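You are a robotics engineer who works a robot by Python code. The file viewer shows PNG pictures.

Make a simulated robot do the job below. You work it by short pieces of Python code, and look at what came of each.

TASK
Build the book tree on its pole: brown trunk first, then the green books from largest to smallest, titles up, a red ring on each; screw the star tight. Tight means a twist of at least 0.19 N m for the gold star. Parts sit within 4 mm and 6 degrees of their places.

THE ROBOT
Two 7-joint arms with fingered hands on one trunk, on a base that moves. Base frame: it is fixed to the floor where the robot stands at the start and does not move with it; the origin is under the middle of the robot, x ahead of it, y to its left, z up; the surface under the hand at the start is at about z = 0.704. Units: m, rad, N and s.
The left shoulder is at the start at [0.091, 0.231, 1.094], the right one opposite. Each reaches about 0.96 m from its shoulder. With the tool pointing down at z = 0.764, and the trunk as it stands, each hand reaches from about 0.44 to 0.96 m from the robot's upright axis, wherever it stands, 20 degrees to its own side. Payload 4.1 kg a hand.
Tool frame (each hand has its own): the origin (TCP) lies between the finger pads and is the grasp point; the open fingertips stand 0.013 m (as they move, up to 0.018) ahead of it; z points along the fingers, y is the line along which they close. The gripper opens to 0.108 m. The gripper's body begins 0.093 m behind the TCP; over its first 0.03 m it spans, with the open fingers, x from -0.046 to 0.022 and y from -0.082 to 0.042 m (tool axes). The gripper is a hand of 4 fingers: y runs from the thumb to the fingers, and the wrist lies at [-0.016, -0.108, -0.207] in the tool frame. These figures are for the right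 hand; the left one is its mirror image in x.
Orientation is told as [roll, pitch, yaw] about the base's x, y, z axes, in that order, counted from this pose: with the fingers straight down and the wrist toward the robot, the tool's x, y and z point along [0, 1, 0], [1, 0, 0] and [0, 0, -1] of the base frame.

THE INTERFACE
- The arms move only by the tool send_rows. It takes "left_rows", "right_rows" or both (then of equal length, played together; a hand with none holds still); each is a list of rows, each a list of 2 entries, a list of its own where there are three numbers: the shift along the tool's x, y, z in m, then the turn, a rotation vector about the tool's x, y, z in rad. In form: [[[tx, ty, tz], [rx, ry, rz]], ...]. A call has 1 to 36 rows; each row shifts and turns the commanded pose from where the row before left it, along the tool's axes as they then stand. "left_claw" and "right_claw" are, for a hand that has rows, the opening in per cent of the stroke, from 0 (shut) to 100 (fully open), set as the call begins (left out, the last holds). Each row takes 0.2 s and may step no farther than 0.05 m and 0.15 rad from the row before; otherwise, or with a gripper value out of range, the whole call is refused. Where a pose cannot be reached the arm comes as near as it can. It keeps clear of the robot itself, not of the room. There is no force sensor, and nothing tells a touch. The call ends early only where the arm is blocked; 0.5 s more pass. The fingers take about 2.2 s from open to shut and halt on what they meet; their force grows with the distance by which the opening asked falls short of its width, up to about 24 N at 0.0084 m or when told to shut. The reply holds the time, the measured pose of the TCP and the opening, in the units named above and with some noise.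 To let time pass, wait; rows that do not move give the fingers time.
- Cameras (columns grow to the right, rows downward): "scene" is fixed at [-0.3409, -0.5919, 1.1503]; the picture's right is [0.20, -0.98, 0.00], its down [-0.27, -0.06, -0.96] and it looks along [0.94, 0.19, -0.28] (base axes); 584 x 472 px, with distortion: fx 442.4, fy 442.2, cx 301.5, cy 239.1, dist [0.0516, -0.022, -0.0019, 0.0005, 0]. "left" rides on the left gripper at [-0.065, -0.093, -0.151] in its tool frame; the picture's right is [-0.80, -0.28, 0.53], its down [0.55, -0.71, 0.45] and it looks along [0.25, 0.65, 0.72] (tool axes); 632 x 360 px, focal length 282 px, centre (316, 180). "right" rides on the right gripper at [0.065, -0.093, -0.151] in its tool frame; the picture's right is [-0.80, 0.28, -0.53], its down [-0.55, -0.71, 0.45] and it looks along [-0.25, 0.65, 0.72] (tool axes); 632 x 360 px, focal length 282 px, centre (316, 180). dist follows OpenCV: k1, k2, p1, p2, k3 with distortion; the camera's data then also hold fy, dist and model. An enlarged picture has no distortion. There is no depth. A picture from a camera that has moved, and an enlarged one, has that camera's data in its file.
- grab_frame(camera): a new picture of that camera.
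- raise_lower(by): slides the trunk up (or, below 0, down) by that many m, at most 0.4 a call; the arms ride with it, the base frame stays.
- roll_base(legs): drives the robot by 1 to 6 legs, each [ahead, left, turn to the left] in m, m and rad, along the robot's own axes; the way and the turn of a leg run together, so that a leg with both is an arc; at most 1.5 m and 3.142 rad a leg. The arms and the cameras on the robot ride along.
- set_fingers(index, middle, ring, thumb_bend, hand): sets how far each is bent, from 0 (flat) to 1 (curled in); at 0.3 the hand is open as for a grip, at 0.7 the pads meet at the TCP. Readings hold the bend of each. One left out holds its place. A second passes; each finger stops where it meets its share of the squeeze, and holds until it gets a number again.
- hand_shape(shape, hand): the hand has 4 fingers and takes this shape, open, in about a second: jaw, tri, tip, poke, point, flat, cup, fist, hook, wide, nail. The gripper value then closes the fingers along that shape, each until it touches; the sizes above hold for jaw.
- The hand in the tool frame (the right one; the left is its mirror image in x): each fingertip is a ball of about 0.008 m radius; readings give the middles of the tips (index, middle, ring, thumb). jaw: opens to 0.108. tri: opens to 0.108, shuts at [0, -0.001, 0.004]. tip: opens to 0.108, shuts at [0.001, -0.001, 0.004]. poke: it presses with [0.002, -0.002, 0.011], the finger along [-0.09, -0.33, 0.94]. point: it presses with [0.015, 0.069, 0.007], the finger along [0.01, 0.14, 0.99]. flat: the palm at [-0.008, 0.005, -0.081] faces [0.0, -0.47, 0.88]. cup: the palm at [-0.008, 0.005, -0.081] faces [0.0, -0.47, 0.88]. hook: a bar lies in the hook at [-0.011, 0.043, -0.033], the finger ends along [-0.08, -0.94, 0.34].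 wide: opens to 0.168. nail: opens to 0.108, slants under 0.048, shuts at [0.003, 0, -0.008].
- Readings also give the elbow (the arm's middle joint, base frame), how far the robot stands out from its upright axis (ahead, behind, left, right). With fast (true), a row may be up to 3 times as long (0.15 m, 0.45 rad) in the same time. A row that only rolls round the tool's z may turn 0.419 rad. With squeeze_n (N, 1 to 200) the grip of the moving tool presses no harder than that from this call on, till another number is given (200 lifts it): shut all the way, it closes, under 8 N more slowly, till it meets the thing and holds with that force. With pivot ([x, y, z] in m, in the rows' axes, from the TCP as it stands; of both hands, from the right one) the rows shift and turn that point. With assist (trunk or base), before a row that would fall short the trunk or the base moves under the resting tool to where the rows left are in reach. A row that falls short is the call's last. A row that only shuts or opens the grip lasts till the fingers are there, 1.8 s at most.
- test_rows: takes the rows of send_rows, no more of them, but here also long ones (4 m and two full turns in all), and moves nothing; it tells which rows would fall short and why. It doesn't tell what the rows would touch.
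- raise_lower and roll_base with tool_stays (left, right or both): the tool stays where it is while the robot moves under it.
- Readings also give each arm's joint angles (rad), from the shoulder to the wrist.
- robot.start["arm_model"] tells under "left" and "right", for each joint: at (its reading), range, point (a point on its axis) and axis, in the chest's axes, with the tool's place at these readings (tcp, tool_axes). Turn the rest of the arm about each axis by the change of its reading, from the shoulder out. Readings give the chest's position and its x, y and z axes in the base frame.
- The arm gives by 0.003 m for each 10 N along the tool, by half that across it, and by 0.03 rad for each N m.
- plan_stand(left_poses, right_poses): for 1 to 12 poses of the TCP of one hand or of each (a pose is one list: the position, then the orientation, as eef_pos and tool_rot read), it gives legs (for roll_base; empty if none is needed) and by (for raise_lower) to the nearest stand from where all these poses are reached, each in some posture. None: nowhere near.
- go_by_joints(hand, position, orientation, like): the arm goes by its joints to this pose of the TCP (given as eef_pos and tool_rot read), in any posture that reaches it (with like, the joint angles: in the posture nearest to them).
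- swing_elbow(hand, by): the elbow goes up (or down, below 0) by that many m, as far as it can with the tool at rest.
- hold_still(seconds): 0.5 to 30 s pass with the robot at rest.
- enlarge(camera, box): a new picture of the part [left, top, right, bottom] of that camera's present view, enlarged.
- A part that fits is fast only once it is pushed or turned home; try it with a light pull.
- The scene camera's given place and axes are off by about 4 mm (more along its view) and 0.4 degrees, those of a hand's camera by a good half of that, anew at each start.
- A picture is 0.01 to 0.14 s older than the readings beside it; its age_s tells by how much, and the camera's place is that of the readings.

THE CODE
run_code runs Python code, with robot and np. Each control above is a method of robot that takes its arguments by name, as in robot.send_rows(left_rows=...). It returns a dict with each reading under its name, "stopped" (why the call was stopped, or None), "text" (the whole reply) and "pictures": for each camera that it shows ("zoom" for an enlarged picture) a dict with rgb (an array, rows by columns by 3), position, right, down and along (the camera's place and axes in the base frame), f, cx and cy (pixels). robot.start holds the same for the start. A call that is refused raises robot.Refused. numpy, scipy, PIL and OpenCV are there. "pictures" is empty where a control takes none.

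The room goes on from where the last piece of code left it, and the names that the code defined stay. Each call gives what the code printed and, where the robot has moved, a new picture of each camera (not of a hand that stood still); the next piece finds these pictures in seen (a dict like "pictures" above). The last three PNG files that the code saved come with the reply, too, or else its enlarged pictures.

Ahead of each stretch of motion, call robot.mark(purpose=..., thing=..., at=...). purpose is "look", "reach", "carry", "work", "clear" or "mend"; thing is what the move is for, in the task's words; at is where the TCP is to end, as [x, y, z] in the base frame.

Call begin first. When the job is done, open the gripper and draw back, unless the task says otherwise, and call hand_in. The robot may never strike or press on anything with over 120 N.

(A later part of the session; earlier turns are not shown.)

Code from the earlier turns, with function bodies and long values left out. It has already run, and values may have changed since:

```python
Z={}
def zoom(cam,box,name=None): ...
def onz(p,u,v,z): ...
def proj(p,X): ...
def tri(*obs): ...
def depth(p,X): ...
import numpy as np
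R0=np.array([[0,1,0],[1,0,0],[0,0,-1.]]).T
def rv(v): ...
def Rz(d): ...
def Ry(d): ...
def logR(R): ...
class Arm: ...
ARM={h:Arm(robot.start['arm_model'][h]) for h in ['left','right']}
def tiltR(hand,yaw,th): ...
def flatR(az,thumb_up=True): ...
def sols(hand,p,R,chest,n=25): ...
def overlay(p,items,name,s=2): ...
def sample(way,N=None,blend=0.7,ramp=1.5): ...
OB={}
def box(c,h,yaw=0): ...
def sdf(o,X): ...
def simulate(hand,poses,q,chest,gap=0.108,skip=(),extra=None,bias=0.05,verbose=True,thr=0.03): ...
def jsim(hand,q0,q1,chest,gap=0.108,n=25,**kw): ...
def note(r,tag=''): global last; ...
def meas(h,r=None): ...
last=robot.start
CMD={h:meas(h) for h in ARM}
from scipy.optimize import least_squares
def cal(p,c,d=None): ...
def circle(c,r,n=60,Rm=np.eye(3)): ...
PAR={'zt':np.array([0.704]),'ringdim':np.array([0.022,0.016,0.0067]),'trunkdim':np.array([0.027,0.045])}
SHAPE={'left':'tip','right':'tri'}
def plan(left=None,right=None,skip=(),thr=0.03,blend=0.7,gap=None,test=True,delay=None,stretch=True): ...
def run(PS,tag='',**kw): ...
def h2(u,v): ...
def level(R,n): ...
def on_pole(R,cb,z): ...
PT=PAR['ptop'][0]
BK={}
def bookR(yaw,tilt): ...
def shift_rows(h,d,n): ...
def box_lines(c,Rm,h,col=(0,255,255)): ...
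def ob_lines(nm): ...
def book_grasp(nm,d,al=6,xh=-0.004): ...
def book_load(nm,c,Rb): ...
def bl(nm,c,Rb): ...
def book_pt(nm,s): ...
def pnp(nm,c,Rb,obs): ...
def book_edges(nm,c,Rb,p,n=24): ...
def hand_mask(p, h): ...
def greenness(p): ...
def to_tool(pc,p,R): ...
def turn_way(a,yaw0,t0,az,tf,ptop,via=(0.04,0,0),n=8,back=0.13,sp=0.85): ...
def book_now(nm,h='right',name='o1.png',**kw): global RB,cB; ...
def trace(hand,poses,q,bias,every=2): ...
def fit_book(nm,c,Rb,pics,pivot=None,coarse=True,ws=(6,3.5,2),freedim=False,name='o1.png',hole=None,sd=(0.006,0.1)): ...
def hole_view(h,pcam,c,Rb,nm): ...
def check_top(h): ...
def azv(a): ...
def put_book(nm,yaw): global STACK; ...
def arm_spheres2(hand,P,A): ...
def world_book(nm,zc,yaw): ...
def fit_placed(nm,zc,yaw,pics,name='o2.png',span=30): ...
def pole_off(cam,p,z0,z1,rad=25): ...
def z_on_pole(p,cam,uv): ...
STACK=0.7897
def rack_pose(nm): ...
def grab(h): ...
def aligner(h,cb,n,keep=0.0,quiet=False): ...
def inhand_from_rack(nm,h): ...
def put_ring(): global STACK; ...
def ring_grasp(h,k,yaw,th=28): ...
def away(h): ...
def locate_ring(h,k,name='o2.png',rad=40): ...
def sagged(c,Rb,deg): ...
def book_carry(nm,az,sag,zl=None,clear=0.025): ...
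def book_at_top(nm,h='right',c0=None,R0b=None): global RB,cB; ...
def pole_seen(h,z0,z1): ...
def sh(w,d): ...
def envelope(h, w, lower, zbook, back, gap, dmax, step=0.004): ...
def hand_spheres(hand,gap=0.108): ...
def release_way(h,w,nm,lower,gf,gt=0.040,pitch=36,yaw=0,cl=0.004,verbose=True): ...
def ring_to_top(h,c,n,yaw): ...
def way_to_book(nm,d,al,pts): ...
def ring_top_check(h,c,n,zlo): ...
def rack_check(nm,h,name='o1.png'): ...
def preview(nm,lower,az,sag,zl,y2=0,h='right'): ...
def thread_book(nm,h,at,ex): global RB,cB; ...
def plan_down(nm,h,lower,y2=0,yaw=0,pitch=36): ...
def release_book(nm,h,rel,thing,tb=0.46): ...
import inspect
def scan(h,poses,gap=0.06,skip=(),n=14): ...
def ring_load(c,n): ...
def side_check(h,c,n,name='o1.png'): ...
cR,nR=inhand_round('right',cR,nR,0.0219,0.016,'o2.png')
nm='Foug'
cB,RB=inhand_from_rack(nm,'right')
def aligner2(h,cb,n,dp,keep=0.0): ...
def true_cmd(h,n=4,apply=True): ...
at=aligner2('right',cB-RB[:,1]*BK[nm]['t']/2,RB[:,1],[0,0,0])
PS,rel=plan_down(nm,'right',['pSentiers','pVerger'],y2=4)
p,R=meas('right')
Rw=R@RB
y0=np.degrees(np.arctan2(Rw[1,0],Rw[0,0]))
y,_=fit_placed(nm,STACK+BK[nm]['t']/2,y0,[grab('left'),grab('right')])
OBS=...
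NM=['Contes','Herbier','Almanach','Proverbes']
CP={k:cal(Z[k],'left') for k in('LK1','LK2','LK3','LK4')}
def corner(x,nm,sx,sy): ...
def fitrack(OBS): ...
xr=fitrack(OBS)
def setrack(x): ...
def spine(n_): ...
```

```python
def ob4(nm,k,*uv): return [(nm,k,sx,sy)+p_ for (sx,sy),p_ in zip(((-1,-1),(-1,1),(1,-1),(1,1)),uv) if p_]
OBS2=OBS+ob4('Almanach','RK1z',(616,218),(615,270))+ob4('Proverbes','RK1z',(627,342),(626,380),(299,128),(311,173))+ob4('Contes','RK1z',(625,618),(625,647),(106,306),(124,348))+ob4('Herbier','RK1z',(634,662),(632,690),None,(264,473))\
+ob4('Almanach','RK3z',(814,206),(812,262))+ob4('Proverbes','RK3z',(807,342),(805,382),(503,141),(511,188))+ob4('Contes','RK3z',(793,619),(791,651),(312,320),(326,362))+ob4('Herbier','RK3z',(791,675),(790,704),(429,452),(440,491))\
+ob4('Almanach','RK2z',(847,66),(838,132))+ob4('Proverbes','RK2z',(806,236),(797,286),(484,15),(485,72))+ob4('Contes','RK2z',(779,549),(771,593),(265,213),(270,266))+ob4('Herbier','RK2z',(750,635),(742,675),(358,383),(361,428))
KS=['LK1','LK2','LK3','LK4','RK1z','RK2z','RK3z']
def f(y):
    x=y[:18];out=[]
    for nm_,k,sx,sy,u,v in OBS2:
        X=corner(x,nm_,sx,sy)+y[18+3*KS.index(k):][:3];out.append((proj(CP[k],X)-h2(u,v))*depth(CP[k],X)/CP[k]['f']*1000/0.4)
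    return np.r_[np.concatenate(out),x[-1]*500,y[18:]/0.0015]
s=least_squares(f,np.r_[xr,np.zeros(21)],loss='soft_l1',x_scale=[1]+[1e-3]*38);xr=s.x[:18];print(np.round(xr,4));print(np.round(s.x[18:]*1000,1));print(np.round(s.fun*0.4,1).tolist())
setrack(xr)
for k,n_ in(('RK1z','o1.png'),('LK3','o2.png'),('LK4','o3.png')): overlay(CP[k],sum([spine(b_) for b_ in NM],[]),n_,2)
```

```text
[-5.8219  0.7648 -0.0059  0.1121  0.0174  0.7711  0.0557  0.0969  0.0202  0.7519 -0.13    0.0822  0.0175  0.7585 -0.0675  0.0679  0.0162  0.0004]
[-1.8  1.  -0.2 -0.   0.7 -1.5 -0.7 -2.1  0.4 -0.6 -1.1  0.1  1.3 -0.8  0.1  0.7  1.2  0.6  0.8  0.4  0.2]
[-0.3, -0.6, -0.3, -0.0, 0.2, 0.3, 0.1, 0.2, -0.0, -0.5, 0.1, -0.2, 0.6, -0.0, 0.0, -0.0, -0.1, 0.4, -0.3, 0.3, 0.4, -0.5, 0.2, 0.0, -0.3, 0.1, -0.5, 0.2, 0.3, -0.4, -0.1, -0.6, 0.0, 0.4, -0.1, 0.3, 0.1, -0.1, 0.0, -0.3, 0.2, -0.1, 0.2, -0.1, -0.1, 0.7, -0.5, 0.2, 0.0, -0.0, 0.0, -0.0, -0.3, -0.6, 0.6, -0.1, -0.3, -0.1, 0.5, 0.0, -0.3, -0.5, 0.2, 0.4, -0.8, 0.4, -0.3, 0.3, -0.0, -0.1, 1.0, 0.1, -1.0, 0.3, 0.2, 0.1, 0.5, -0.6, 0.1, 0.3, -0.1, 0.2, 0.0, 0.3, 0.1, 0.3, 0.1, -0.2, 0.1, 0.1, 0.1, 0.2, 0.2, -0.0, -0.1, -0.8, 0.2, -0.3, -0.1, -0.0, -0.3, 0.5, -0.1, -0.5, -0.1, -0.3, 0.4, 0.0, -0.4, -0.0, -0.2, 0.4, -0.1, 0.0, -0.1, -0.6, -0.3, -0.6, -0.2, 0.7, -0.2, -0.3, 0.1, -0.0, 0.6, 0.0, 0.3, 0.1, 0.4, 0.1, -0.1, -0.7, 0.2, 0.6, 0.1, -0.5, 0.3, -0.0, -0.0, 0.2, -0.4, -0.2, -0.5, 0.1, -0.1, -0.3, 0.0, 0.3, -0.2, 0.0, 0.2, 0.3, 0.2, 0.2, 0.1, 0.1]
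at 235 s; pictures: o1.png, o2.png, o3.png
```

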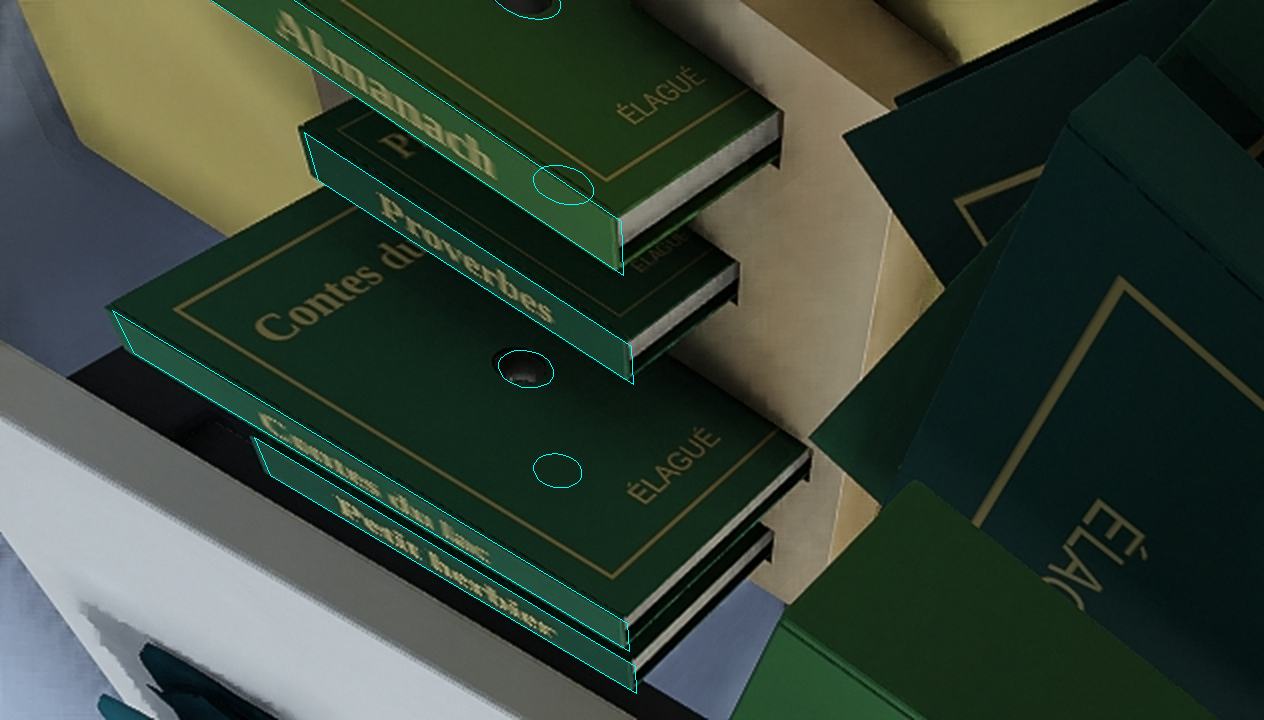

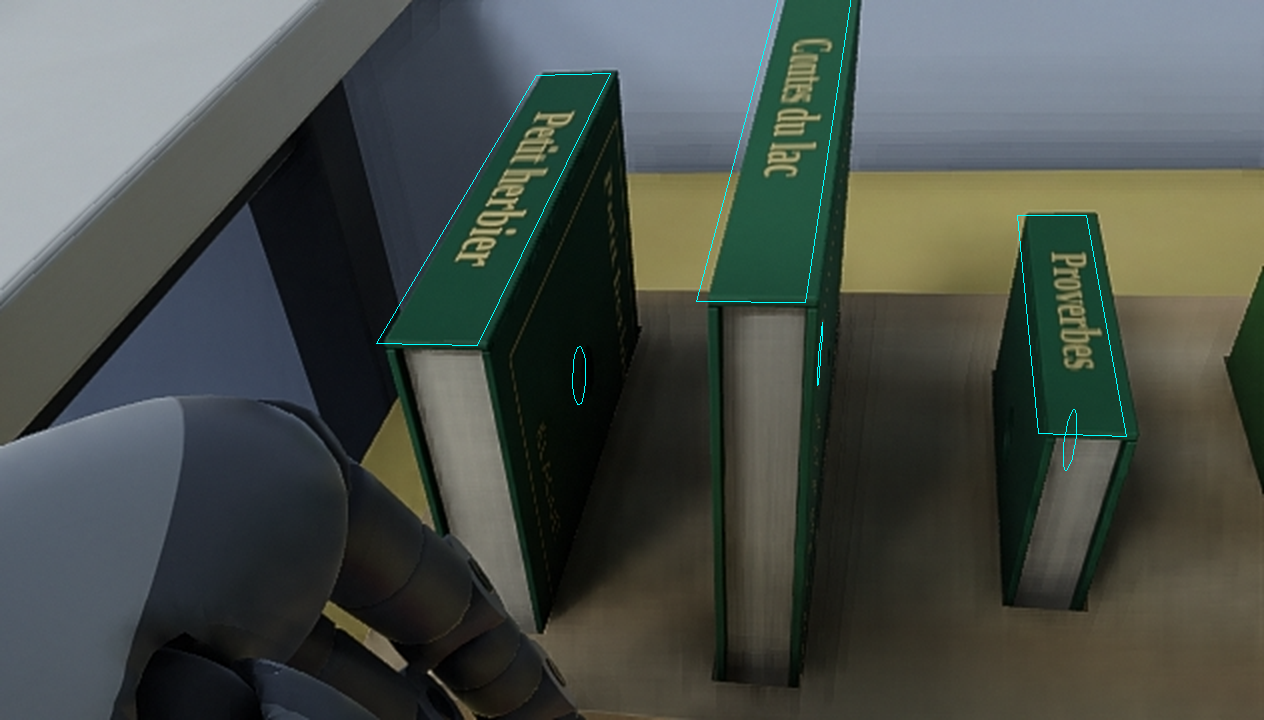

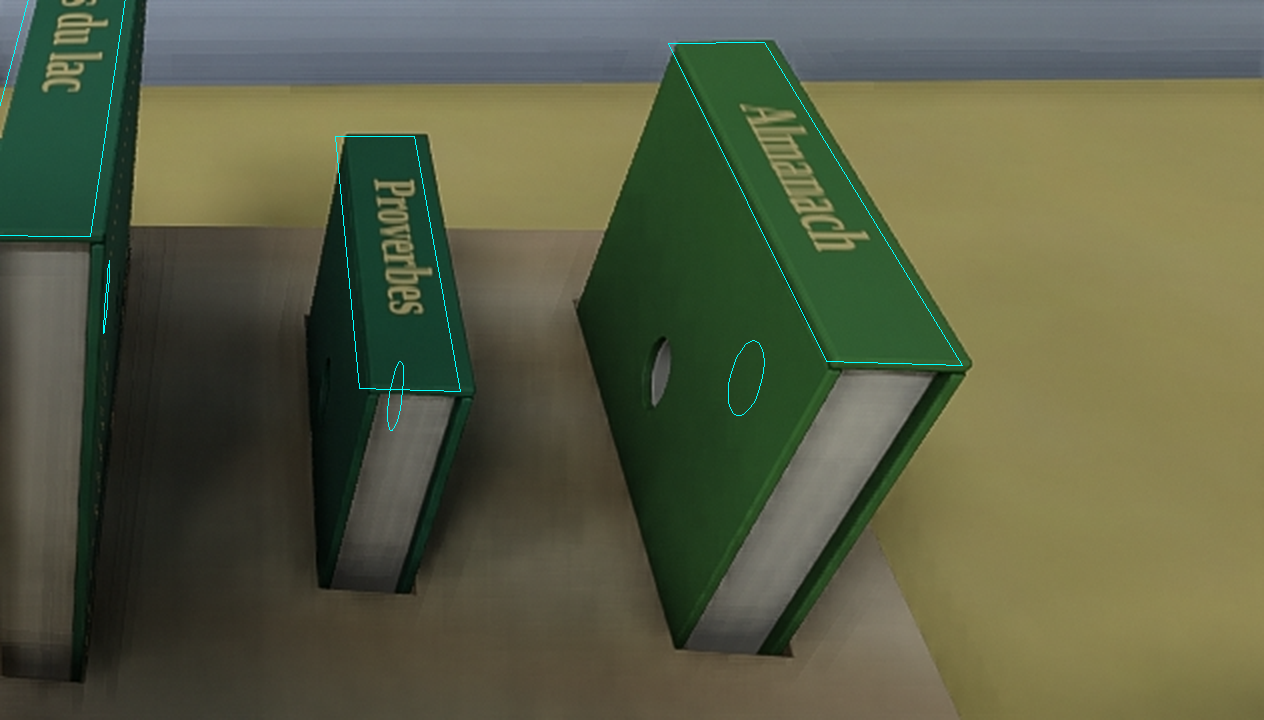

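```python
W1=cal(Z['W1'],'right');RK2=cal(Z['RK2'],'right')
X,e=tri((W1,345,111),(CP['RK3z'],*h2(47,374)),(RK2,*h2(113,103)));print(X,e)
Xb,e=tri((W1,347,116),(CP['RK3z'],*h2(106,338)),(RK2,*h2(135,94)));print(Xb,e)
N_=onz(W1,57,258,X[2]);print(N_, onz(W1,0,105,X[2]), onz(W1,195,0,X[2]))
print([onz(CP['LK3'],*h2(u,v),X[2]) for u,v in((0,305),(315,0))])
overlay(W1,[('line',np.array([X,N_]))],'o1.png',2)
```

```text
[1.0321 0.1477 0.7975] [0.0044, 0.0024, 0.0028]
[1.0305 0.1422 0.7775] [0.0029, 0.0009, 0.0021]
[0.2931 0.234  0.7975] [0.3583 0.7897 0.7975] [1.194  1.1711 0.7975]
[array([0.7482, 0.177 , 0.7975]), array([0.9543, 0.1562, 0.7975])]
at 235 s; pictures: o1.png
```

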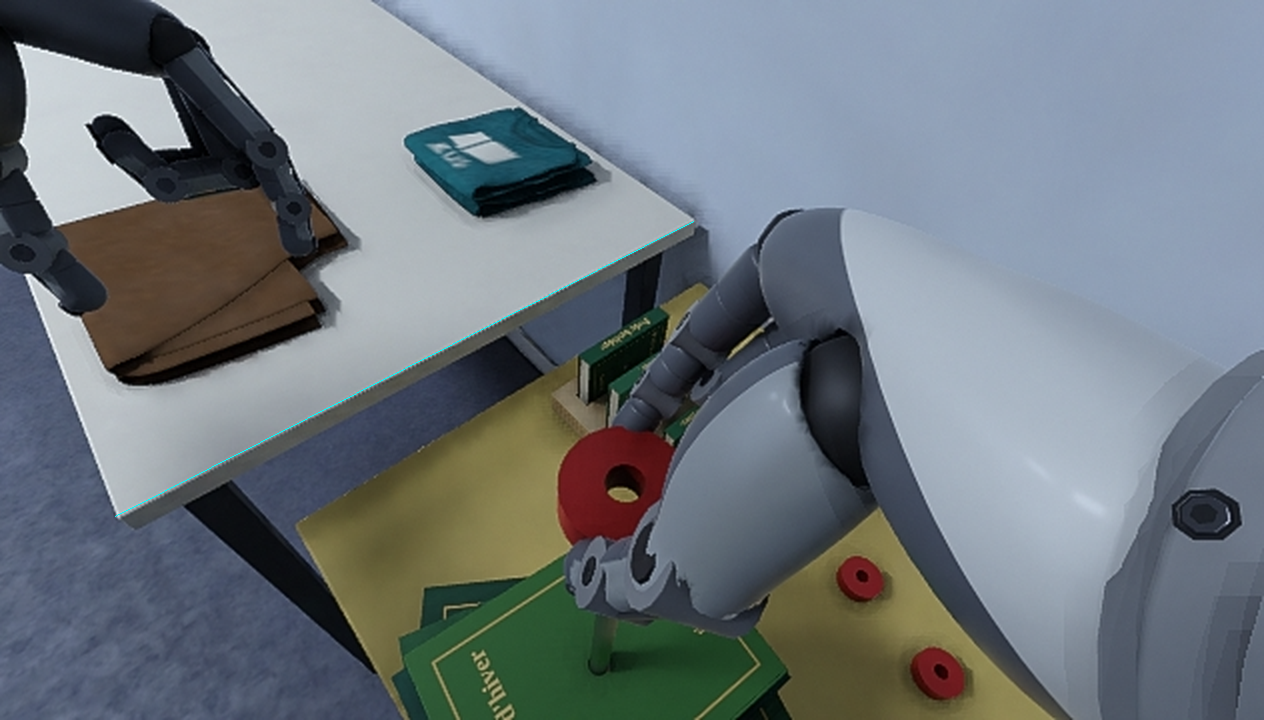

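```python
yw=-6.4;c_=np.array([0.293,0.228,0])+azv(yw)*0.372+azv(yw+90)*0.6
OB['white']=box([c_[0],c_[1],0.79],[0.372,0.6,0.013],yw)
print([np.round(onz(W1,*h2(u,v),0.82),3) for u,v in((112,372),(325,312),(345,240),(50,228),(475,195),(590,160),(405,140))])
OB['cloth1']=box([0.45,0.46,0.815],[0.13,0.15,0.02],yw);OB['cloth2']=box([0.89,0.42,0.825],[0.12,0.14,0.025],yw)
def lean_grasp(nm,d,th,sx=None):
    b=BK[nm];R=Rz(b['yaw']-90)@R0@Ry(th);sx=(b['W']/2-d)*np.tan(np.radians(th)) if sx is None else sx
    tip=b['mid']-[0,0,d]-azv(b['yaw'])*sx;g=tip-R@[0,-0.0005,0.0035];c,Rb=rack_pose(nm)
    return g,R,R.T@(c-g),R.T@Rb
def palm_top(nm,c,Rb,az,clear=0.02):
    Rf=level(flatR(az,False),Rb[:,1]);return on_pole(Rf,c-Rb[:,1]*BK[nm]['t']/2,PT+clear)
def release_L(w,nm,c,Rb,lower,gt,gf=0.028,pitch=20,cl=0.004,verbose=True,zs=None):
    zs=STACK if zs is None else zs
    p,R=w[:2];back=-R[:,2]*[1,1,0];back/=np.linalg.norm(back);ax=np.cross([0,0,1],-back);tip=np.array([0,-gt,0.003]);T0=p+R@tip
    C,r=hand_spheres('left',(gf,gt));b=BK[nm];t_=Rb.T@(tip-c);v=Rb.T@R.T@back
    depth_=min((hh-np.sign(v[i])*t_[i])/max(abs(v[i]),1e-6) for i,hh in((0,b['L']/2),(2,b['W']/2)));out=[];dm=depth_*0.6
    for s,d in [(0,0),(0.33,0.25*dm),(0.66,0.6*dm),(1,dm),(1,depth_+0.002),(1,depth_+0.01),(1,depth_+0.034)]:
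        Rn=rv(ax*np.radians(pitch*s))@R;X=(C-tip)@Rn.T+T0+back*d;dz=-0.02
        while dz<0.25 and min((sdf(OB[k],X-[0,0,dz+0.0005])-r).min() for k in lower)>cl and T0[2]-dz+0.008>zs-0.001: dz+=0.0005
        out.append([T0+back*d-[0,0,dz]-Rn@tip,Rn,T0[2]-dz+0.008-zs,(sdf(OB['pole'],X)-r).min()])
    out[-1][0][2]=out[-2][0][2]
    if verbose: print('underside above ring (mm)',[round(o[2]*1000) for o in out],'pole room',[round(o[3]*1000) for o in out],'grip depth %.3f'%depth_)
    return (out[0][0],out[0][1]),[(o[0],o[1],0.5 if i<3 else 0.3) for i,o in enumerate(out[1:])]
def carry_L(nm,g,Rg,c,Rb,az,sag=2):
    cE,RE=sagged(c,Rb,-sag);pt,Rf=palm_top(nm,cE,RE,az);back=-Rf[:,2]*[1,1,0];r=logR(Rg.T@Rf)
    return [(g+[0,0,0.03],Rg,0.35),(g+[0,0,0.10],Rg,0.9),((g+pt)/2*[1,1,0]+[0.02,0.07,1.06],Rg@rv(r*0.55)),(pt+back*0.07+[0.02,0,0.02],Rf,0.9),(pt+[0,0,0.005],Rf,0.6),(pt,Rf,0.2)],cE,RE
SHAPE['left']='tri';ch=np.array(last['chest position']);qL=np.array(last['left_joint angles']);print(qL)
nm='Contes'
for th in (15,28,40):
    g,Rg,c,Rb=lean_grasp(nm,0.021,th);print('--- lean',th,g,c)
    q,_=simulate('left',sample([CMD['left'],(g+[-0.05,0.02,0.14],Rg),(g+[0,0,0.05],Rg),(g,Rg,0.3)]),qL,ch,gap=0.036,bias=0.002,thr=0.03)
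    for az in (-60,-75):
        way,cE,RE=carry_L(nm,g,Rg,c,Rb,az)
        q2,_=simulate('left',sample([(g,Rg)]+way),q,ch,gap=0.016,bias=0.002,thr=0.04,extra=book_load(nm,cE,RE),skip=[nm,'rackL','table'])
        w0,rel=release_L((way[-1][0]-[0,0,0.1],way[-1][1]),nm,cE,RE,['pFoug','pSentiers'],0.016,zs=STACK+0.016)
        q3,_=simulate('left',sample([way[-1][:2],w0]+rel,blend=0.3),q2,ch,gap=(0.028,0.016),bias=0.002,thr=0.06)
SHAPE['left']='tip'
```

```text
[array([0.354, 0.379, 0.82 ]), array([0.544, 0.315, 0.82 ]), array([0.629, 0.416, 0.82 ]), array([0.389, 0.669, 0.82 ]), array([0.815, 0.387, 0.82 ]), array([1.01 , 0.345, 0.82 ]), array([0.83 , 0.578, 0.82 ])]
[ 1.344  1.806 -0.986  2.023 -0.983  0.965 -2.672]
--- lean 15 [ 0.7545 -0.0054  0.8057] [ 0.     -0.0005  0.0398]
left 20 rows err 0.4626 margin 0.00 maxdq 2.05 end q [ 2.19  1.09 -2.49  1.87 -1.7  -0.04 -3.  ] elbow [0.29 0.25 1.32]
     [('hand', 'Herbier', 0.008, 19), ('hand', 'Contes', 0.008, 19), ('hand', 'Proverbes', 0.026, 19)]
left 21 rows err 0.2644 margin 0.00 maxdq 1.49 end q [ 0.54  0.86 -0.37  2.21 -2.08 -0.16 -2.97] elbow [0.24 0.31 0.88]
     [('load', 'pole', 0.013, 15), ('arm', 'cloth1', 0.016, 20), ('hand', 'Herbier', 0.017, 0), ('hand', 'pole', 0.024, 20), ('arm', 'white', 0.035, 20), ('hand', 'Proverbes', 0.036, 0), ('load', 'Herbier', 0.038, 0)]
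underside above ring (mm) [40, 34, 27, 18, 16, 16, 7] pole room [21, 22, 22, 22, 33, 40, 64] grip depth 0.022
left 13 rows err 0.0000 margin 0.05 maxdq 0.11 end q [ 0.41  1.23 -0.6   2.24 -2.24 -0.31 -2.8 ] elbow [0.16 0.4  0.96]
     [('hand', 'pFoug', 0.004, 5), ('arm', 'white', 0.013, 3), ('arm', 'cloth1', 0.019, 2), ('hand', 'pole', 0.021, 0), ('hand', 'pSentiers', 0.037, 8), ('hand', 'pring0.902', 0.045, 8)]
left 21 rows err 0.3672 margin 0.00 maxdq 1.22 end q [ 1.82  1.18 -2.13  2.   -1.65 -1.36 -2.88] elbow [0.31 0.3  1.23]
     [('hand', 'Herbier', 0.017, 0), ('load', 'pole', 0.018, 20), ('hand', 'pole', 0.024, 20), ('hand', 'Proverbes', 0.036, 0), ('load', 'Herbier', 0.038, 0)]
underside above ring (mm) [36, 27, 21, 16, 14, 10, -1] pole room [21, 22, 22, 22, 33, 40, 64] grip depth 0.022
left 14 rows err 0.0000 margin 0.02 maxdq 0.19 end q [ 1.61  1.27 -2.13  1.96 -1.97 -1.14 -2.83] elbow [0.29 0.33 1.17]
     [('hand', 'pFoug', 0.004, 9), ('hand', 'pole', 0.021, 0), ('hand', 'pSentiers', 0.033, 5), ('hand', 'pring0.902', 0.043, 8), ('hand', 'pVerger', 0.059, 3)]
--- lean 28 [ 0.7446 -0.0043  0.8054] [-0.     -0.0005  0.0432]
left 21 rows err 0.2909 margin 0.00 maxdq 1.79 end q [ 1.81  0.69 -2.33  1.1  -2.85 -0.64 -2.23] elbow [0.41 0.14 1.2 ]
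     [('hand', 'Herbier', 0.007, 20), ('hand', 'Contes', 0.008, 20), ('hand', 'Proverbes', 0.024, 20)]
left 21 rows err 0.0000 margin 0.01 maxdq 1.17 end q [ 0.54  0.87 -0.38  2.21 -2.05 -0.18 -2.99] elbow [0.24 0.32 0.88]
     [('hand', 'Herbier', 0.016, 0), ('load', 'pole', 0.018, 20), ('arm', 'cloth1', 0.02, 20), ('hand', 'pole', 0.027, 20), ('hand', 'Proverbes', 0.034, 0), ('load', 'Herbier', 0.037, 0)]
underside above ring (mm) [40, 34, 25, 18, 16, 15, 4] pole room [25, 26, 26, 27, 38, 46, 70] grip depth 0.024
left 14 rows err 0.0000 margin 0.03 maxdq 0.11 end q [ 0.4   1.25 -0.61  2.24 -2.22 -0.34 -2.81] elbow [0.16 0.4  0.96]
     [('hand', 'pFoug', 0.004, 6), ('arm', 'white', 0.016, 3), ('arm', 'cloth1', 0.021, 2), ('hand', 'pole', 0.025, 0), ('hand', 'pSentiers', 0.036, 7), ('hand', 'pring0.902', 0.047, 8)]
left 21 rows err 0.0000 margin 0.01 maxdq 0.11 end q [ 1.61  1.26 -1.82  2.01 -1.74 -1.18 -2.85] elbow [0.3  0.33 1.18]
     [('hand', 'Herbier', 0.016, 0), ('load', 'pole', 0.018, 20), ('hand', 'pole', 0.027, 20), ('hand', 'Proverbes', 0.034, 0), ('load', 'Herbier', 0.037, 0)]
underside above ring (mm) [33, 26, 18, 16, 10, 7, -1] pole room [25, 26, 26, 27, 38, 46, 70] grip depth 0.024
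left 14 rows err 0.0000 margin 0.05 maxdq 0.07 end q [ 1.54  1.3  -2.04  1.96 -2.02 -1.09 -2.79] elbow [0.28 0.35 1.16]
     [('hand', 'pFoug', 0.003, 9), ('hand', 'pole', 0.025, 0), ('hand', 'pSentiers', 0.033, 10), ('hand', 'pring0.902', 0.044, 7)]
--- lean 40 [ 0.7332 -0.0032  0.805 ] [ 0.     -0.0005  0.0493]
left 21 rows err 0.1172 margin 0.00 maxdq 1.32 end q [ 1.77  0.85 -2.17  1.34 -2.85 -0.36 -2.48] elbow [0.39 0.2  1.2 ]
     [('hand', 'Herbier', 0.007, 20), ('hand', 'Contes', 0.008, 19), ('hand', 'Proverbes', 0.022, 20)]
left 21 rows err 0.0000 margin 0.01 maxdq 0.89 end q [ 0.53  0.89 -0.37  2.22 -2.05 -0.19 -2.98] elbow [0.23 0.32 0.88]
     [('hand', 'Herbier', 0.016, 0), ('load', 'pole', 0.018, 20), ('arm', 'cloth1', 0.026, 20), ('hand', 'Proverbes', 0.031, 0), ('hand', 'pole', 0.033, 20), ('load', 'Herbier', 0.037, 0)]
underside above ring (mm) [40, 31, 22, 16, 15, 11, -1] pole room [31, 32, 33, 35, 48, 55, 79] grip depth 0.027
left 14 rows err 0.0000 margin 0.04 maxdq 0.11 end q [ 0.38  1.28 -0.61  2.25 -2.24 -0.37 -2.79] elbow [0.15 0.41 0.97]
     [('hand', 'pFoug', 0.004, 9), ('arm', 'white', 0.019, 3), ('arm', 'cloth1', 0.021, 4), ('hand', 'pole', 0.031, 0), ('hand', 'pSentiers', 0.035, 7), ('hand', 'pring0.902', 0.05, 8)]
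left 22 rows err 0.0000 margin 0.01 maxdq 0.10 end q [ 1.54  1.28 -1.74  2.02 -1.77 -1.14 -2.83] elbow [0.29 0.34 1.17]
     [('hand', 'Herbier', 0.015, 0), ('load', 'pole', 0.018, 21), ('hand', 'Proverbes', 0.031, 0), ('hand', 'pole', 0.033, 21), ('load', 'Herbier', 0.037, 0)]
underside above ring (mm) [30, 23, 18, 13, 5, 2, -1] pole room [31, 32, 33, 35, 47, 55, 79] grip depth 0.027
left 14 rows err 0.0000 margin 0.07 maxdq 0.07 end q [ 1.46  1.34 -1.96  1.96 -2.08 -1.07 -2.76] elbow [0.27 0.36 1.15]
     [('hand', 'pFoug', 0.004, 8), ('hand', 'pole', 0.031, 0), ('hand', 'pSentiers', 0.031, 10), ('hand', 'pring0.902', 0.047, 5)]
at 235 s; pictures: none, as the robot has not moved
```

```python
SHAPE['left']='tri';print(ARM['left'].rng.T)
def scan2(h,poses,n=30,k=6,chest=None):
    for lab,p,R in poses:
        S=sols(h,p,R,ch if chest is None else chest,n=n);print(lab);[print('    ',np.round(s[0],2),'%.2f'%s[1],np.round(s[2],2)) for s in S[:k]]
P=[]
for nm_,th in(('Contes',28),('Contes',45),('Almanach',40)):
    g,Rg,c,Rb=lean_grasp(nm_,0.02,th);P.append(('%s %d'%(nm_,th),g,Rg))
g,Rg,c,Rb=lean_grasp('Contes',0.02,35)
for az in(-50,-75,-100):
    pt,Rf=palm_top('Contes',c,Rb,az);P+=[('top %d'%az,pt,Rf),('low %d'%az,pt-[0,0,0.14],Rf)]
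scan2('left',P,k=5);SHAPE['left']='tip'
```

```text
[[-1.1519 -0.4014 -2.5656  0.0349 -2.8623 -2.0071 -3.002 ]
 [ 2.9671  2.5656  2.5656  2.5133  2.8623  2.0071  3.002 ]]
Contes 28
     [ 1.21  0.86 -1.31  1.01 -0.89  0.84  1.34] 0.97 [0.37 0.25 1.03]
     [ 1.32  0.92 -1.34  1.39  2.   -0.71 -1.33] 0.86 [0.37 0.26 1.07]
     [ 0.92  0.66 -0.54  1.39  1.4  -1.21 -1.25] 0.80 [0.35 0.22 0.93]
     [ 1.54  0.89 -2.05  1.17 -0.05  0.59  0.91] 0.52 [0.38 0.23 1.12]
     [ 1.65 -0.12  1.96  1.02 -0.8  -1.6  -2.46] 0.28 [ 0.41 -0.08  1.07]
Contes 45
     [ 0.92  0.91 -0.93  1.28 -1.25  0.65  1.35] 1.23 [0.32 0.29 0.96]
     [ 0.72  0.63 -0.31  1.27 -1.76  1.05  1.38] 0.96 [0.31 0.23 0.87]
     [ 1.3   1.04 -1.71  1.44 -0.26  0.26  0.74] 0.86 [0.34 0.3  1.08]
     [ 0.68  0.6  -0.36  1.67  1.14 -1.1  -1.33] 0.84 [0.3  0.23 0.85]
     [ 1.48  1.05 -1.79  1.7   1.8  -0.1  -1.18] 0.78 [0.35 0.28 1.13]
Almanach 40
     [ 1.14  0.73 -1.25  1.18 -1.26  0.52  1.58] 1.13 [0.38 0.22 0.99]
     [ 1.39  0.78 -1.79  1.29 -0.48  0.22  1.13] 0.78 [0.4  0.21 1.07]
     [ 0.79  0.35 -0.26  1.18 -2.06  1.11  1.52] 0.75 [0.34 0.13 0.85]
     [ 1.49  0.78 -1.94  1.51  0.6   0.    0.16] 0.63 [0.4 0.2 1.1]
     [ 0.72  0.12 -0.16  1.52  0.74 -1.35 -1.4 ] 0.52 [0.32 0.06 0.81]
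top -50
     [ 0.36 -0.11  0.16  2.31 -1.85  0.8   2.47] 0.20 [0.19 0.01 0.72]
     [ 0.43  0.61 -0.11  2.4  -2.49  0.26 -2.74] 0.11 [0.22 0.25 0.8 ]
     [ 0.42  0.59 -0.51  2.4  -0.64 -0.26  1.42] 0.11 [0.22 0.24 0.79]
low -50
     [ 1.15  1.09 -1.76  2.16 -1.59 -1.28  2.64] 0.36 [0.31 0.33 1.04]
     [ 0.02  0.24 -0.37  2.18 -0.84  0.32  1.3 ] 0.33 [0.07 0.13 0.7 ]
     [ 0.19  0.7  -0.37  2.24 -2.59 -0.21 -2.84] 0.16 [0.13 0.29 0.78]
     [ 0.05  0.42 -0.55  2.38  0.17  0.07  0.3 ] 0.14 [0.08 0.19 0.72]
     [ 0.12  0.62 -0.33  2.49  2.25  0.04 -1.47] 0.02 [0.11 0.26 0.76]
top -75
     [ 0.48  0.12  0.09  2.   -1.23  0.85  2.27] 0.51 [0.24 0.08 0.75]
     [ 0.87  1.19 -0.78  2.05 -2.16 -0.6  -2.53] 0.47 [0.26 0.36 1.02]
     [ 0.52  0.81 -0.51  2.31  0.53  0.21  0.7 ] 0.21 [0.23 0.3  0.86]
     [ 0.49  0.75 -0.14  2.34  2.35 -0.22 -0.9 ] 0.17 [0.23 0.29 0.85]
     [ 0.43  0.34  0.03  2.39  1.72 -0.59 -0.42] 0.12 [0.23 0.17 0.76]
low -75
     [ 0.21  0.32 -0.26  1.92 -0.69  0.76  1.56] 0.59 [0.15 0.16 0.72]
     [ 0.66  1.06 -0.85  1.94 -2.44 -0.77 -2.53] 0.43 [0.24 0.35 0.94]
     [ 0.19  0.3   0.01  2.21  2.18 -0.76 -1.05] 0.30 [0.14 0.16 0.72]
top -100
     [ 0.64  0.28 -0.1   1.69 -0.7   1.04  2.06] 0.68 [0.3  0.12 0.8 ]
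     [ 1.63  1.12 -1.77  1.66 -2.07 -1.37 -2.23] 0.64 [0.33 0.29 1.18]
     [ 0.86  0.96 -0.88  1.93  0.49  0.85  1.06] 0.58 [0.3  0.31 0.96]
     [ 1.17  1.11 -1.06  1.71 -2.43 -1.05 -1.98] 0.43 [0.32 0.32 1.07]
     [ 0.66 -0.01  0.39  2.    2.04 -1.29 -0.47] 0.39 [0.29 0.03 0.79]
low -100
     [ 0.52  0.6  -0.61  1.66 -0.12  1.05  1.36] 0.85 [0.25 0.23 0.81]
     [ 0.45  0.11 -0.02  1.53 -0.81  1.36  1.9 ] 0.51 [0.23 0.08 0.74]
     [ 0.43  0.2   0.13  1.83  2.36 -1.26 -0.93] 0.51 [0.23 0.12 0.74]
     [ 1.04  1.   -1.21  1.58 -2.52 -1.24 -2.13] 0.34 [0.32 0.31 1.01]
at 235 s; pictures: none, as the robot has not moved
```

```python
SHAPE['left']='tri';OB_keep=dict(OB);zs=STACK+0.016;lower=['pFoug','pSentiers'];q=np.array([1.25,0.95,-1.4,1.2,-0.7,0.6,1.1])
for nm,d,th,az in(('Contes',0.021,35,-75),('Herbier',0.019,40,-75),('Almanach',0.017,45,-75),('Proverbes',0.015,50,-75)):
    g,Rg,c,Rb=lean_grasp(nm,d,th);print('---',nm,'lean',th,g,c)
    q,e,P=ARM['left'].ik(g+[0,0,0.1],Rg,q,ch,it=60,bias=0.002) if nm=='Contes' else (q,0,0)
    st=[(g+[0,0,0.1],Rg)] if nm=='Contes' else [rel[-1][:2],(rel[-1][0]+[0.05,0.08,0.0],rel[-1][1]),(g+[-0.03,0.02,0.14],Rg)]
    q,_=simulate('left',sample(st+[(g+[0,0,0.05],Rg),(g,Rg,0.3)]),q,ch,gap=0.036,bias=0.002,thr=0.03)
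    way,cE,RE=carry_L(nm,g,Rg,c,Rb,az)
    q2,_=simulate('left',sample([(g,Rg)]+way),q,ch,gap=0.016,bias=0.002,thr=0.04,extra=book_load(nm,cE,RE),skip=[nm,'rackL','table'])
    w0,rel=release_L((way[-1][0]-[0,0,0.03],way[-1][1]),nm,cE,RE,lower,0.016,zs=zs)
    q,_=simulate('left',sample([way[-1][:2],w0]+rel,blend=0.3),q2,ch,gap=(0.028,0.016),bias=0.002,thr=0.04)
    Rw=w0[1]@RE;y_=np.degrees(np.arctan2(Rw[1,0],Rw[0,0]));b=BK[nm];print('book yaw',y_)
    OB['p'+nm]=box(np.r_[PAR['pole'],zs+b['t']/2],[b['L']/2,b['W']/2,b['t']/2],y_);OB.pop(nm);zs+=b['t']+0.016;lower=['p'+nm,lower[0]]
print(zs);OB.clear();OB.update(OB_keep);SHAPE['left']='tip'
```

```text
--- Contes lean 35 [ 0.7383 -0.0037  0.8052] [ 0.     -0.0005  0.0463]
left 7 rows err 0.0000 margin 1.06 maxdq 0.05 end q [ 1.24  0.95 -1.49  1.18 -0.71  0.6   1.2 ] elbow [0.36 0.27 1.05]
     [('hand', 'Herbier', 0.007, 6), ('hand', 'Contes', 0.008, 6), ('hand', 'Proverbes', 0.023, 6)]
left 21 rows err 0.0000 margin 0.26 maxdq 0.11 end q [ 0.49  0.72 -0.49  2.25  0.27  0.24  0.91] elbow [0.23 0.28 0.83]
     [('arm', 'white', -0.003, 20), ('hand', 'Herbier', 0.016, 0), ('load', 'pole', 0.018, 20), ('arm', 'cloth1', 0.021, 18), ('hand', 'pole', 0.03, 20), ('hand', 'Proverbes', 0.032, 0), ('load', 'Herbier', 0.037, 0)]
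underside above ring (mm) [31, 25, 18, 15, 9, 4, -1] pole room [28, 32, 37, 38, 48, 56, 78] grip depth 0.026
left 14 rows err 0.0000 margin 0.27 maxdq 0.10 end q [ 0.31  1.06 -0.67  2.17  0.15  0.49  0.92] elbow [0.15 0.37 0.89]
     [('arm', 'white', -0.012, 2), ('hand', 'pFoug', 0.004, 8), ('arm', 'cloth1', 0.026, 10), ('hand', 'pole', 0.028, 0), ('hand', 'pSentiers', 0.032, 4), ('arm', 'pErables', 0.036, 3)]
book yaw 160.00000000000003
--- Herbier lean 40 [0.7443 0.058  0.7918] [ 0.     -0.0005  0.0419]
left 20 rows err 0.0000 margin 0.38 maxdq 0.11 end q [ 1.1   1.   -1.34  1.15 -0.69  0.62  1.01] elbow [0.33 0.3  1.02]
     [('hand', 'Herbier', 0.006, 19), ('arm', 'cloth1', 0.02, 2), ('hand', 'pContes', 0.023, 0), ('arm', 'white', 0.026, 0)]
left 22 rows err 0.0000 margin 0.26 maxdq 0.11 end q [ 0.5   0.71 -0.49  2.25  0.25  0.23  0.92] elbow [0.24 0.27 0.83]
     [('arm', 'white', -0.005, 21), ('load', 'pole', 0.018, 21), ('arm', 'cloth1', 0.02, 19), ('hand', 'pole', 0.027, 21)]
underside above ring (mm) [30, 24, 18, 14, 8, 4, -1] pole room [24, 27, 32, 35, 45, 52, 74] grip depth 0.025
left 13 rows err 0.0000 margin 0.28 maxdq 0.10 end q [ 0.35  1.08 -0.64  2.21  0.17  0.43  0.96] elbow [0.16 0.37 0.9 ]
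     [('arm', 'white', -0.014, 4), ('hand', 'pContes', 0.004, 7), ('hand', 'pole', 0.024, 1), ('arm', 'cloth1', 0.028, 7), ('hand', 'pFoug', 0.03, 3)]
book yaw 155.0
--- Almanach lean 45 [ 0.7254 -0.1278  0.7788] [ 0.     -0.0005  0.0376]
left 20 rows err 0.0000 margin 0.33 maxdq 0.15 end q [ 1.33  0.81 -1.69  1.34 -0.7   0.15  1.23] elbow [0.39 0.22 1.05]
     [('hand', 'Almanach', 0.008, 19), ('hand', 'Proverbes', 0.01, 19), ('hand', 'pHerbier', 0.02, 0), ('hand', 'pErables', 0.021, 19), ('hand', 'rackL', 0.028, 19)]
left 22 rows err 0.0000 margin 0.29 maxdq 0.14 end q [ 0.5   0.68 -0.49  2.22  0.15  0.24  1.  ] elbow [0.24 0.26 0.82]
     [('arm', 'white', -0.012, 21), ('load', 'pole', 0.018, 21), ('hand', 'Proverbes', 0.019, 0), ('arm', 'cloth1', 0.019, 17), ('hand', 'pole', 0.022, 21), ('hand', 'pErables', 0.023, 0), ('hand', 'pVerger', 0.034, 0), ('hand', 'pAtlas', 0.04, 0)]
underside above ring (mm) [30, 23, 18, 14, 8, 4, -1] pole room [19, 23, 28, 30, 40, 46, 68] grip depth 0.024
left 12 rows err 0.0000 margin 0.28 maxdq 0.09 end q [ 0.4   1.07 -0.59  2.23  0.12  0.37  1.08] elbow [0.17 0.37 0.91]
     [('arm', 'white', -0.015, 0), ('hand', 'pHerbier', 0.004, 6), ('hand', 'pole', 0.019, 0), ('arm', 'cloth1', 0.022, 5), ('hand', 'pContes', 0.033, 2)]
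book yaw 150.0
--- Proverbes lean 50 [ 0.7334 -0.0655  0.7663] [-0.     -0.0005  0.033 ]
left 20 rows err 0.0000 margin 0.31 maxdq 0.13 end q [ 1.11  0.88 -1.44  1.33 -0.78  0.22  1.06] elbow [0.35 0.27 1.  ]
     [('hand', 'Proverbes', 0.008, 18), ('hand', 'rackL', 0.015, 19), ('hand', 'pAlmanach', 0.021, 0)]
left 22 rows err 0.0000 margin 0.30 maxdq 0.12 end q [ 0.51  0.66 -0.49  2.21  0.1   0.24  1.04] elbow [0.24 0.26 0.82]
     [('arm', 'white', -0.015, 21), ('hand', 'pole', 0.018, 21), ('load', 'pole', 0.018, 21), ('arm', 'cloth1', 0.019, 17), ('hand', 'pAlmanach', 0.038, 21)]
underside above ring (mm) [30, 24, 18, 14, 9, 4, -1] pole room [15, 18, 23, 26, 35, 41, 63] grip depth 0.023
left 12 rows err 0.0000 margin 0.26 maxdq 0.06 end q [ 0.46  1.08 -0.57  2.25  0.12  0.31  1.16] elbow [0.19 0.37 0.92]
     [('arm', 'white', -0.018, 0), ('hand', 'pAlmanach', 0.004, 6), ('hand', 'pole', 0.015, 0), ('arm', 'cloth1', 0.021, 4), ('hand', 'pHerbier', 0.031, 2)]
book yaw 145.0
1.0886427098921185
at 235 s; pictures: none, as the robot has not moved
```

```python
SHAPE['left']='tri';nm='Contes';g,Rg,c,Rb=lean_grasp(nm,0.021,35)
for q0 in ([1.5,0.95,-1.9,1.2,-0.1,0.4,0.8],[1.7,0.8,-2.3,1.25,0.6,0.45,0.4]):
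    q,e,P=ARM['left'].ik(g,Rg,np.array(q0),ch,it=60,bias=0.002);print('==== start',np.round(q,2),np.round(P[3],2))
    for az in(-80,-95,-110):
        way,cE,RE=carry_L(nm,g,Rg,c,Rb,az);print('az',az)
        for bias in (0.002,0.05):
            q2,_=simulate('left',sample([(g,Rg)]+way),q,ch,gap=0.016,bias=bias,thr=0.0,extra=book_load(nm,cE,RE),skip=[nm,'rackL','table'],verbose=False)
            w0,rel=release_L((way[-1][0]-[0,0,0.03],way[-1][1]),nm,cE,RE,['pFoug','pSentiers'],0.016,zs=STACK+0.016,verbose=bias<0.01)
            print('  top',np.round(q2,2),np.round(ARM['left'].fk(q2,ch)[2][3],2))
            q3,_=simulate('left',sample([way[-1][:2],w0],blend=0.3),q2,ch,gap=(0.028,0.016),bias=bias,thr=0.1,skip=[k for k in OB if k[0]=='p' or k in('trunk','base')])
SHAPE['left']='tip'
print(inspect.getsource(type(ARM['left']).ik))
```

```text
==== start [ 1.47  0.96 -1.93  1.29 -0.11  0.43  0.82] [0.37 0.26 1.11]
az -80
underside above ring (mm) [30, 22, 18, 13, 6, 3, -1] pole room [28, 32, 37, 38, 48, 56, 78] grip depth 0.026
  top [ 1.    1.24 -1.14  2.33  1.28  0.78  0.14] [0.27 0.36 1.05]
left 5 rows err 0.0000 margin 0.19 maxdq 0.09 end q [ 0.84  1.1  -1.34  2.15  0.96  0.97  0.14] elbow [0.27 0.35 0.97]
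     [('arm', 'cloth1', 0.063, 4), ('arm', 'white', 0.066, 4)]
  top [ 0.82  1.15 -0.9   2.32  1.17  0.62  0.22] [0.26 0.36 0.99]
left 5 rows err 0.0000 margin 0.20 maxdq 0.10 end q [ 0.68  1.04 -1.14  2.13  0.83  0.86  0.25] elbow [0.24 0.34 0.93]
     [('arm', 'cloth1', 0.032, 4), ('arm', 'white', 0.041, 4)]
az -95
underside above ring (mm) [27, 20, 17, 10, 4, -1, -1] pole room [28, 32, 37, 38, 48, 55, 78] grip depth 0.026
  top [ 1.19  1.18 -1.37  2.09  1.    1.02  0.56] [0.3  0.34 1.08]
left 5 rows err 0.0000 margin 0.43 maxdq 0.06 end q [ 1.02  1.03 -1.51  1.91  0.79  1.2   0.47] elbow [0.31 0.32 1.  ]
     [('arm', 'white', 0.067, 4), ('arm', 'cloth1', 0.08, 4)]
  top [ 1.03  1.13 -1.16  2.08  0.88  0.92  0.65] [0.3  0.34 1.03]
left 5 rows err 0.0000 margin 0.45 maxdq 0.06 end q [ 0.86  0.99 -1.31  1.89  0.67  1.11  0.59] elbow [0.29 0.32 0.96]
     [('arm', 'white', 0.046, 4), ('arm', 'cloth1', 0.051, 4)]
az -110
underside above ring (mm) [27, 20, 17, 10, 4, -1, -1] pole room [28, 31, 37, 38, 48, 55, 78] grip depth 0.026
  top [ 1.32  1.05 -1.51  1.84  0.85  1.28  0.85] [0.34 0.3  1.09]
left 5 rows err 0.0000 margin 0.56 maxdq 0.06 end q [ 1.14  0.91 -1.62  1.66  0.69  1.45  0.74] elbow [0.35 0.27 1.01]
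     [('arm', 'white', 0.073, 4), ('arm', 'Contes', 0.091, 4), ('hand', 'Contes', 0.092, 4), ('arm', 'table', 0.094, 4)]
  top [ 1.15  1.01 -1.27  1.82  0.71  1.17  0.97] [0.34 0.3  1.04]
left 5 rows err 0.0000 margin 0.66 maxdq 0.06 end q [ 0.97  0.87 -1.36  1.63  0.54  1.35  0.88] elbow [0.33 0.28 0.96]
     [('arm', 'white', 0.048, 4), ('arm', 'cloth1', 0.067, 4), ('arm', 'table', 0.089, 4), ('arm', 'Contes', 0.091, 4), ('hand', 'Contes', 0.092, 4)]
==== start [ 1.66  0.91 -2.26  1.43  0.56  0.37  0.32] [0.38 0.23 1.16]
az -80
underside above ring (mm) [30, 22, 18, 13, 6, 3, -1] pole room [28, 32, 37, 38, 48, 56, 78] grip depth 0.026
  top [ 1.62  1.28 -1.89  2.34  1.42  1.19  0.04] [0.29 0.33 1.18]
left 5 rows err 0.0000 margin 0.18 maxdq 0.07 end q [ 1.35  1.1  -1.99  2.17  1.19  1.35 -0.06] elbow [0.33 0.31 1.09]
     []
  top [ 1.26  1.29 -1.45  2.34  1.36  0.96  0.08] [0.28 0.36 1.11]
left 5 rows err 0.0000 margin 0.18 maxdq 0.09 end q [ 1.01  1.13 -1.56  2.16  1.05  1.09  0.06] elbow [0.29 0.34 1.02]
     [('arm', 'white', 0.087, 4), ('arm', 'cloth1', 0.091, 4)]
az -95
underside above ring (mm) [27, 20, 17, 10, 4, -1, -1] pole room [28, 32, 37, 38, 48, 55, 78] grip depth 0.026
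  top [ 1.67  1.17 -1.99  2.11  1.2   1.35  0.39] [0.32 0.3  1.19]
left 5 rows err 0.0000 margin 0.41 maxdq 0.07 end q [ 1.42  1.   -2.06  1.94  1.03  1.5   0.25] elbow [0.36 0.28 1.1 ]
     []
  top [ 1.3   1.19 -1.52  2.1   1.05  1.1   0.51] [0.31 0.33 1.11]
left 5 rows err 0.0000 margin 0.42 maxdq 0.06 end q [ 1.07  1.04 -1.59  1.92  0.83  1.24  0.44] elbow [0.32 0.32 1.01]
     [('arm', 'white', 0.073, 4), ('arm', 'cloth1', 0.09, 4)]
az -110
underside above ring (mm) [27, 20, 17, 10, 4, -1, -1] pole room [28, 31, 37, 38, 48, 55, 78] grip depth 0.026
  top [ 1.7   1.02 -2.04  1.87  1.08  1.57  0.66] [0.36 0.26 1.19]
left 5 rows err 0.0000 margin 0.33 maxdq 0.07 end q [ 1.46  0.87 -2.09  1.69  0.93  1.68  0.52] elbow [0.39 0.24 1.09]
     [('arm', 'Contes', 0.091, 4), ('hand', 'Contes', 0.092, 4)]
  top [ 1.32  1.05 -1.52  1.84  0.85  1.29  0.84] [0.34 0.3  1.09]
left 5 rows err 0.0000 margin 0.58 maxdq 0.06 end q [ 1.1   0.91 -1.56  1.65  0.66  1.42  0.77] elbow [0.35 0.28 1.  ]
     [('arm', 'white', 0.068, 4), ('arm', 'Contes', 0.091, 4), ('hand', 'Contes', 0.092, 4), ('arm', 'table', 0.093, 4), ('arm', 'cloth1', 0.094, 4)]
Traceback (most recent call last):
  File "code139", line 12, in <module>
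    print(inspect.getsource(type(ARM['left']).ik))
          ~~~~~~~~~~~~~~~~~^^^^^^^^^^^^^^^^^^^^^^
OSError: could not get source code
at 235 s; pictures: none, as the robot has not moved
```

```python
nm='Contes';gC,RC,cB,RB=lean_grasp(nm,0.021,35);preC=gC+[0,0,0.065]
qT,e,P=ARM['left'].ik(preC,RC,np.array([1.68,0.95,-2.15,1.4,0.3,0.45,0.55]),ch,it=60,bias=0.002);print(qT,e,P[3])
jsim('left',np.array(last['left_joint angles']),qT,ch,gap=0.075,n=33)
SHAPE['left']='tri';q,_=simulate('left',sample([(preC,RC),(gC,RC,0.3)]),qT,ch,gap=0.036,bias=0.002)
simulate('left',[(preC,RC)],qT,ch,gap=0.108,bias=0.002,thr=0.06);SHAPE['left']='tip'
true_cmd('right')
for yaw in (0,8,16):
    g,Rg=ring_grasp('right','D',yaw);p0,R_=CMD['right'];print('D',yaw)
    way=[(p0+[0,-0.04,0.005],R_,0.7),(g+[0.01,0.01,0.12],Rg),(g+[0,0,0.04],Rg,0.6)]
    q,_=simulate('right',sample([CMD['right']]+way),np.array(last['right_joint angles']),ch,gap=(0.016,0.04),bias=0.002,thr=0.04,skip=['table'])
    SHAPE['right']='tip';q,_=simulate('right',sample([way[-1][:2],(g,Rg,0.3)]),q,ch,gap=0.062,thr=0.04,bias=0.002)
    q,_=simulate('right',sample([(g,Rg),(g+[0,0,0.04],Rg,0.45),(g+[0.02,0.03,0.22],tiltR('right',(yaw+25)/2,28))]+ring_to_top('right',cR,nR,25)),q,ch,gap=0.04,thr=0.03,bias=0.002,skip=['ringD','table']);SHAPE['right']='jaw'
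```

```text
[ 1.7372  0.9699 -2.2296  1.4175  0.282   0.4289  0.6167] 4.976153380591712e-07 [0.3653 0.2435 1.1932]
[[0.43, 0.06, 1.11], [0.46, 0.02, 1.12], [0.5, -0.01, 1.12], [0.56, -0.02, 1.11], [0.62, -0.03, 1.08], [0.67, -0.03, 1.02], [0.7, -0.03, 0.97], [0.72, -0.02, 0.91], [0.74, -0.0, 0.87]]
     [('hand', 'Contes', 0.049, 32), ('hand', 'Herbier', 0.053, 32), ('hand', 'Proverbes', 0.08, 32), ('hand', 'Almanach', 0.093, 32), ('hand', 'pSentiers', 0.093, 26)]
left 7 rows err 0.0000 margin 0.34 maxdq 0.03 end q [ 1.59  0.94 -2.14  1.38  0.29  0.38  0.53] elbow [0.38 0.25 1.14]
     [('hand', 'Herbier', 0.007, 6), ('hand', 'Contes', 0.008, 6), ('hand', 'Proverbes', 0.023, 6)]
left 1 rows err 0.0000 margin 0.34 maxdq 0.00 end q [ 1.74  0.97 -2.23  1.42  0.28  0.43  0.62] elbow [0.37 0.24 1.19]
     [('hand', 'Herbier', 0.052, 0), ('hand', 'Contes', 0.058, 0)]
right aim - CMD (mm) [-1.6 -0.3  0.8]  reading - aim [ 1.4 -0.5 -0.8]
D 0
right 19 rows err 0.0000 margin 0.27 maxdq 0.10 end q [ 0.85  1.55 -1.24  2.21 -2.32  0.48 -1.67] elbow [ 0.16 -0.79  1.1 ]
     [('hand', 'ringD', 0.015, 18), ('hand', 'pFoug', 0.024, 0), ('hand', 'pSentiers', 0.03, 0)]
right 5 rows err 0.0000 margin 0.31 maxdq 0.04 end q [ 0.76  1.48 -1.22  2.17 -2.45  0.47 -1.62] elbow [ 0.17 -0.79  1.07]
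     [('hand', 'table', 0.001, 4), ('hand', 'ringD', 0.007, 4), ('hand', 'rackR', 0.029, 4)]
right 23 rows err 0.0000 margin 0.31 maxdq 0.25 end q [ 1.81  1.07 -1.21  1.81 -1.29  0.99 -2.19] elbow [ 0.33 -0.63  1.25]
     [('hand', 'pole', 0.02, 22)]
D 8
right 20 rows err 0.0000 margin 0.33 maxdq 0.15 end q [ 0.82  1.55 -1.26  2.11 -1.97  0.34 -2.15] elbow [ 0.16 -0.79  1.09]
     [('hand', 'ringD', 0.015, 19), ('hand', 'pFoug', 0.024, 0), ('hand', 'pSentiers', 0.029, 0)]
right 5 rows err 0.0000 margin 0.41 maxdq 0.03 end q [ 0.75  1.48 -1.25  2.06 -2.09  0.32 -2.1 ] elbow [ 0.17 -0.79  1.07]
     [('hand', 'table', 0.001, 4), ('hand', 'ringD', 0.007, 4), ('hand', 'rackR', 0.032, 4)]
right 23 rows err 0.0000 margin 0.38 maxdq 0.18 end q [ 1.76  1.06 -1.15  1.81 -1.32  1.03 -2.18] elbow [ 0.34 -0.63  1.24]
     [('hand', 'pole', 0.02, 22)]
D 16
right 20 rows err 0.0000 margin 0.24 maxdq 0.21 end q [ 0.72  1.53 -1.2   2.02 -1.5   0.31 -2.76] elbow [ 0.16 -0.79  1.08]
     [('hand', 'ringD', 0.015, 19), ('hand', 'pFoug', 0.024, 0), ('hand', 'pSentiers', 0.03, 0)]
right 5 rows err 0.0000 margin 0.21 maxdq 0.02 end q [ 0.67  1.46 -1.23  1.96 -1.54  0.27 -2.79] elbow [ 0.16 -0.79  1.05]
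     [('hand', 'table', 0.001, 4), ('hand', 'ringD', 0.007, 3), ('hand', 'rackR', 0.033, 4)]
right 23 rows err 0.0000 margin 0.22 maxdq 0.09 end q [ 1.7   1.03 -1.05  1.8  -1.37  1.1  -2.17] elbow [ 0.35 -0.63  1.22]
     [('hand', 'pole', 0.02, 22)]
at 235 s; pictures: scene
```

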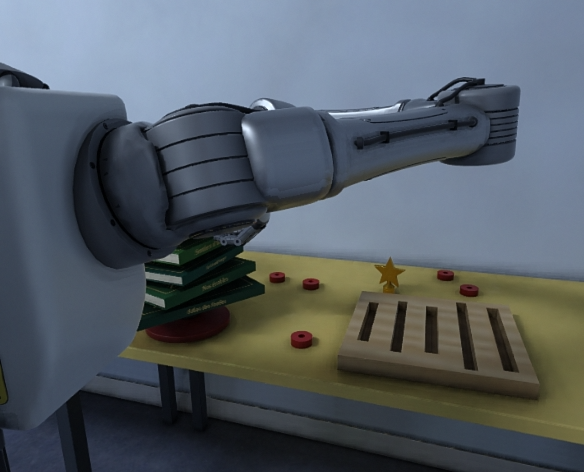

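```python
yD=6;g,Rg=ring_grasp('right','D',yD);p0,R_=CMD['right']
way=[(p0+[0,-0.04,0.005],R_,0.7),(g+[0.01,0.01,0.12],Rg),(g+[0,0,0.04],Rg,0.5)]
PS=plan(right=way,thr=0.03,gap={'right':(0.016,0.04)},skip=['table'])
robot.mark(purpose='reach',thing='red ring',at=g.tolist())
run(PS,'toD')
note(robot.hand_shape(shape='tip',hand='right'),'tipR');SHAPE['right']='tip'
cxy=locate_ring('right','D');true_cmd('right')
```

```text
right 20 rows err 0.0000 margin 0.32 maxdq 0.14 end q [ 0.83  1.55 -1.25  2.13 -2.07  0.37 -2.01] elbow [ 0.16 -0.79  1.1 ]
     [('hand', 'ringD', 0.015, 19), ('hand', 'pFoug', 0.024, 0), ('hand', 'pSentiers', 0.03, 0)]
arm-arm 0.310 at 0
every row is in reach
right [ 0.4316 -0.4361  0.7598] [0.491 0.005 0.105] gap 0.0406 q [ 0.85  1.55 -1.26  2.14 -2.08  0.38 -2.  ] elbow [ 0.16 -0.79  1.09]
    off cmd [-0.7 -0.1  1.5] [0.1  0.3  0.02]
t 239.2 chest [-0.0368, -0.1898, 1.0735] base [-0.0382, -0.1895, -0.003]
ring D seen - expected (mm) [ 1.9 -0.2] [ 1.9 -0.3] 45 61
right aim - CMD (mm) [-0.9 -1.1  1.9]  reading - aim [ 1.8  1.1 -0.7]
at 243 s; pictures: scene, right, o2.png
```

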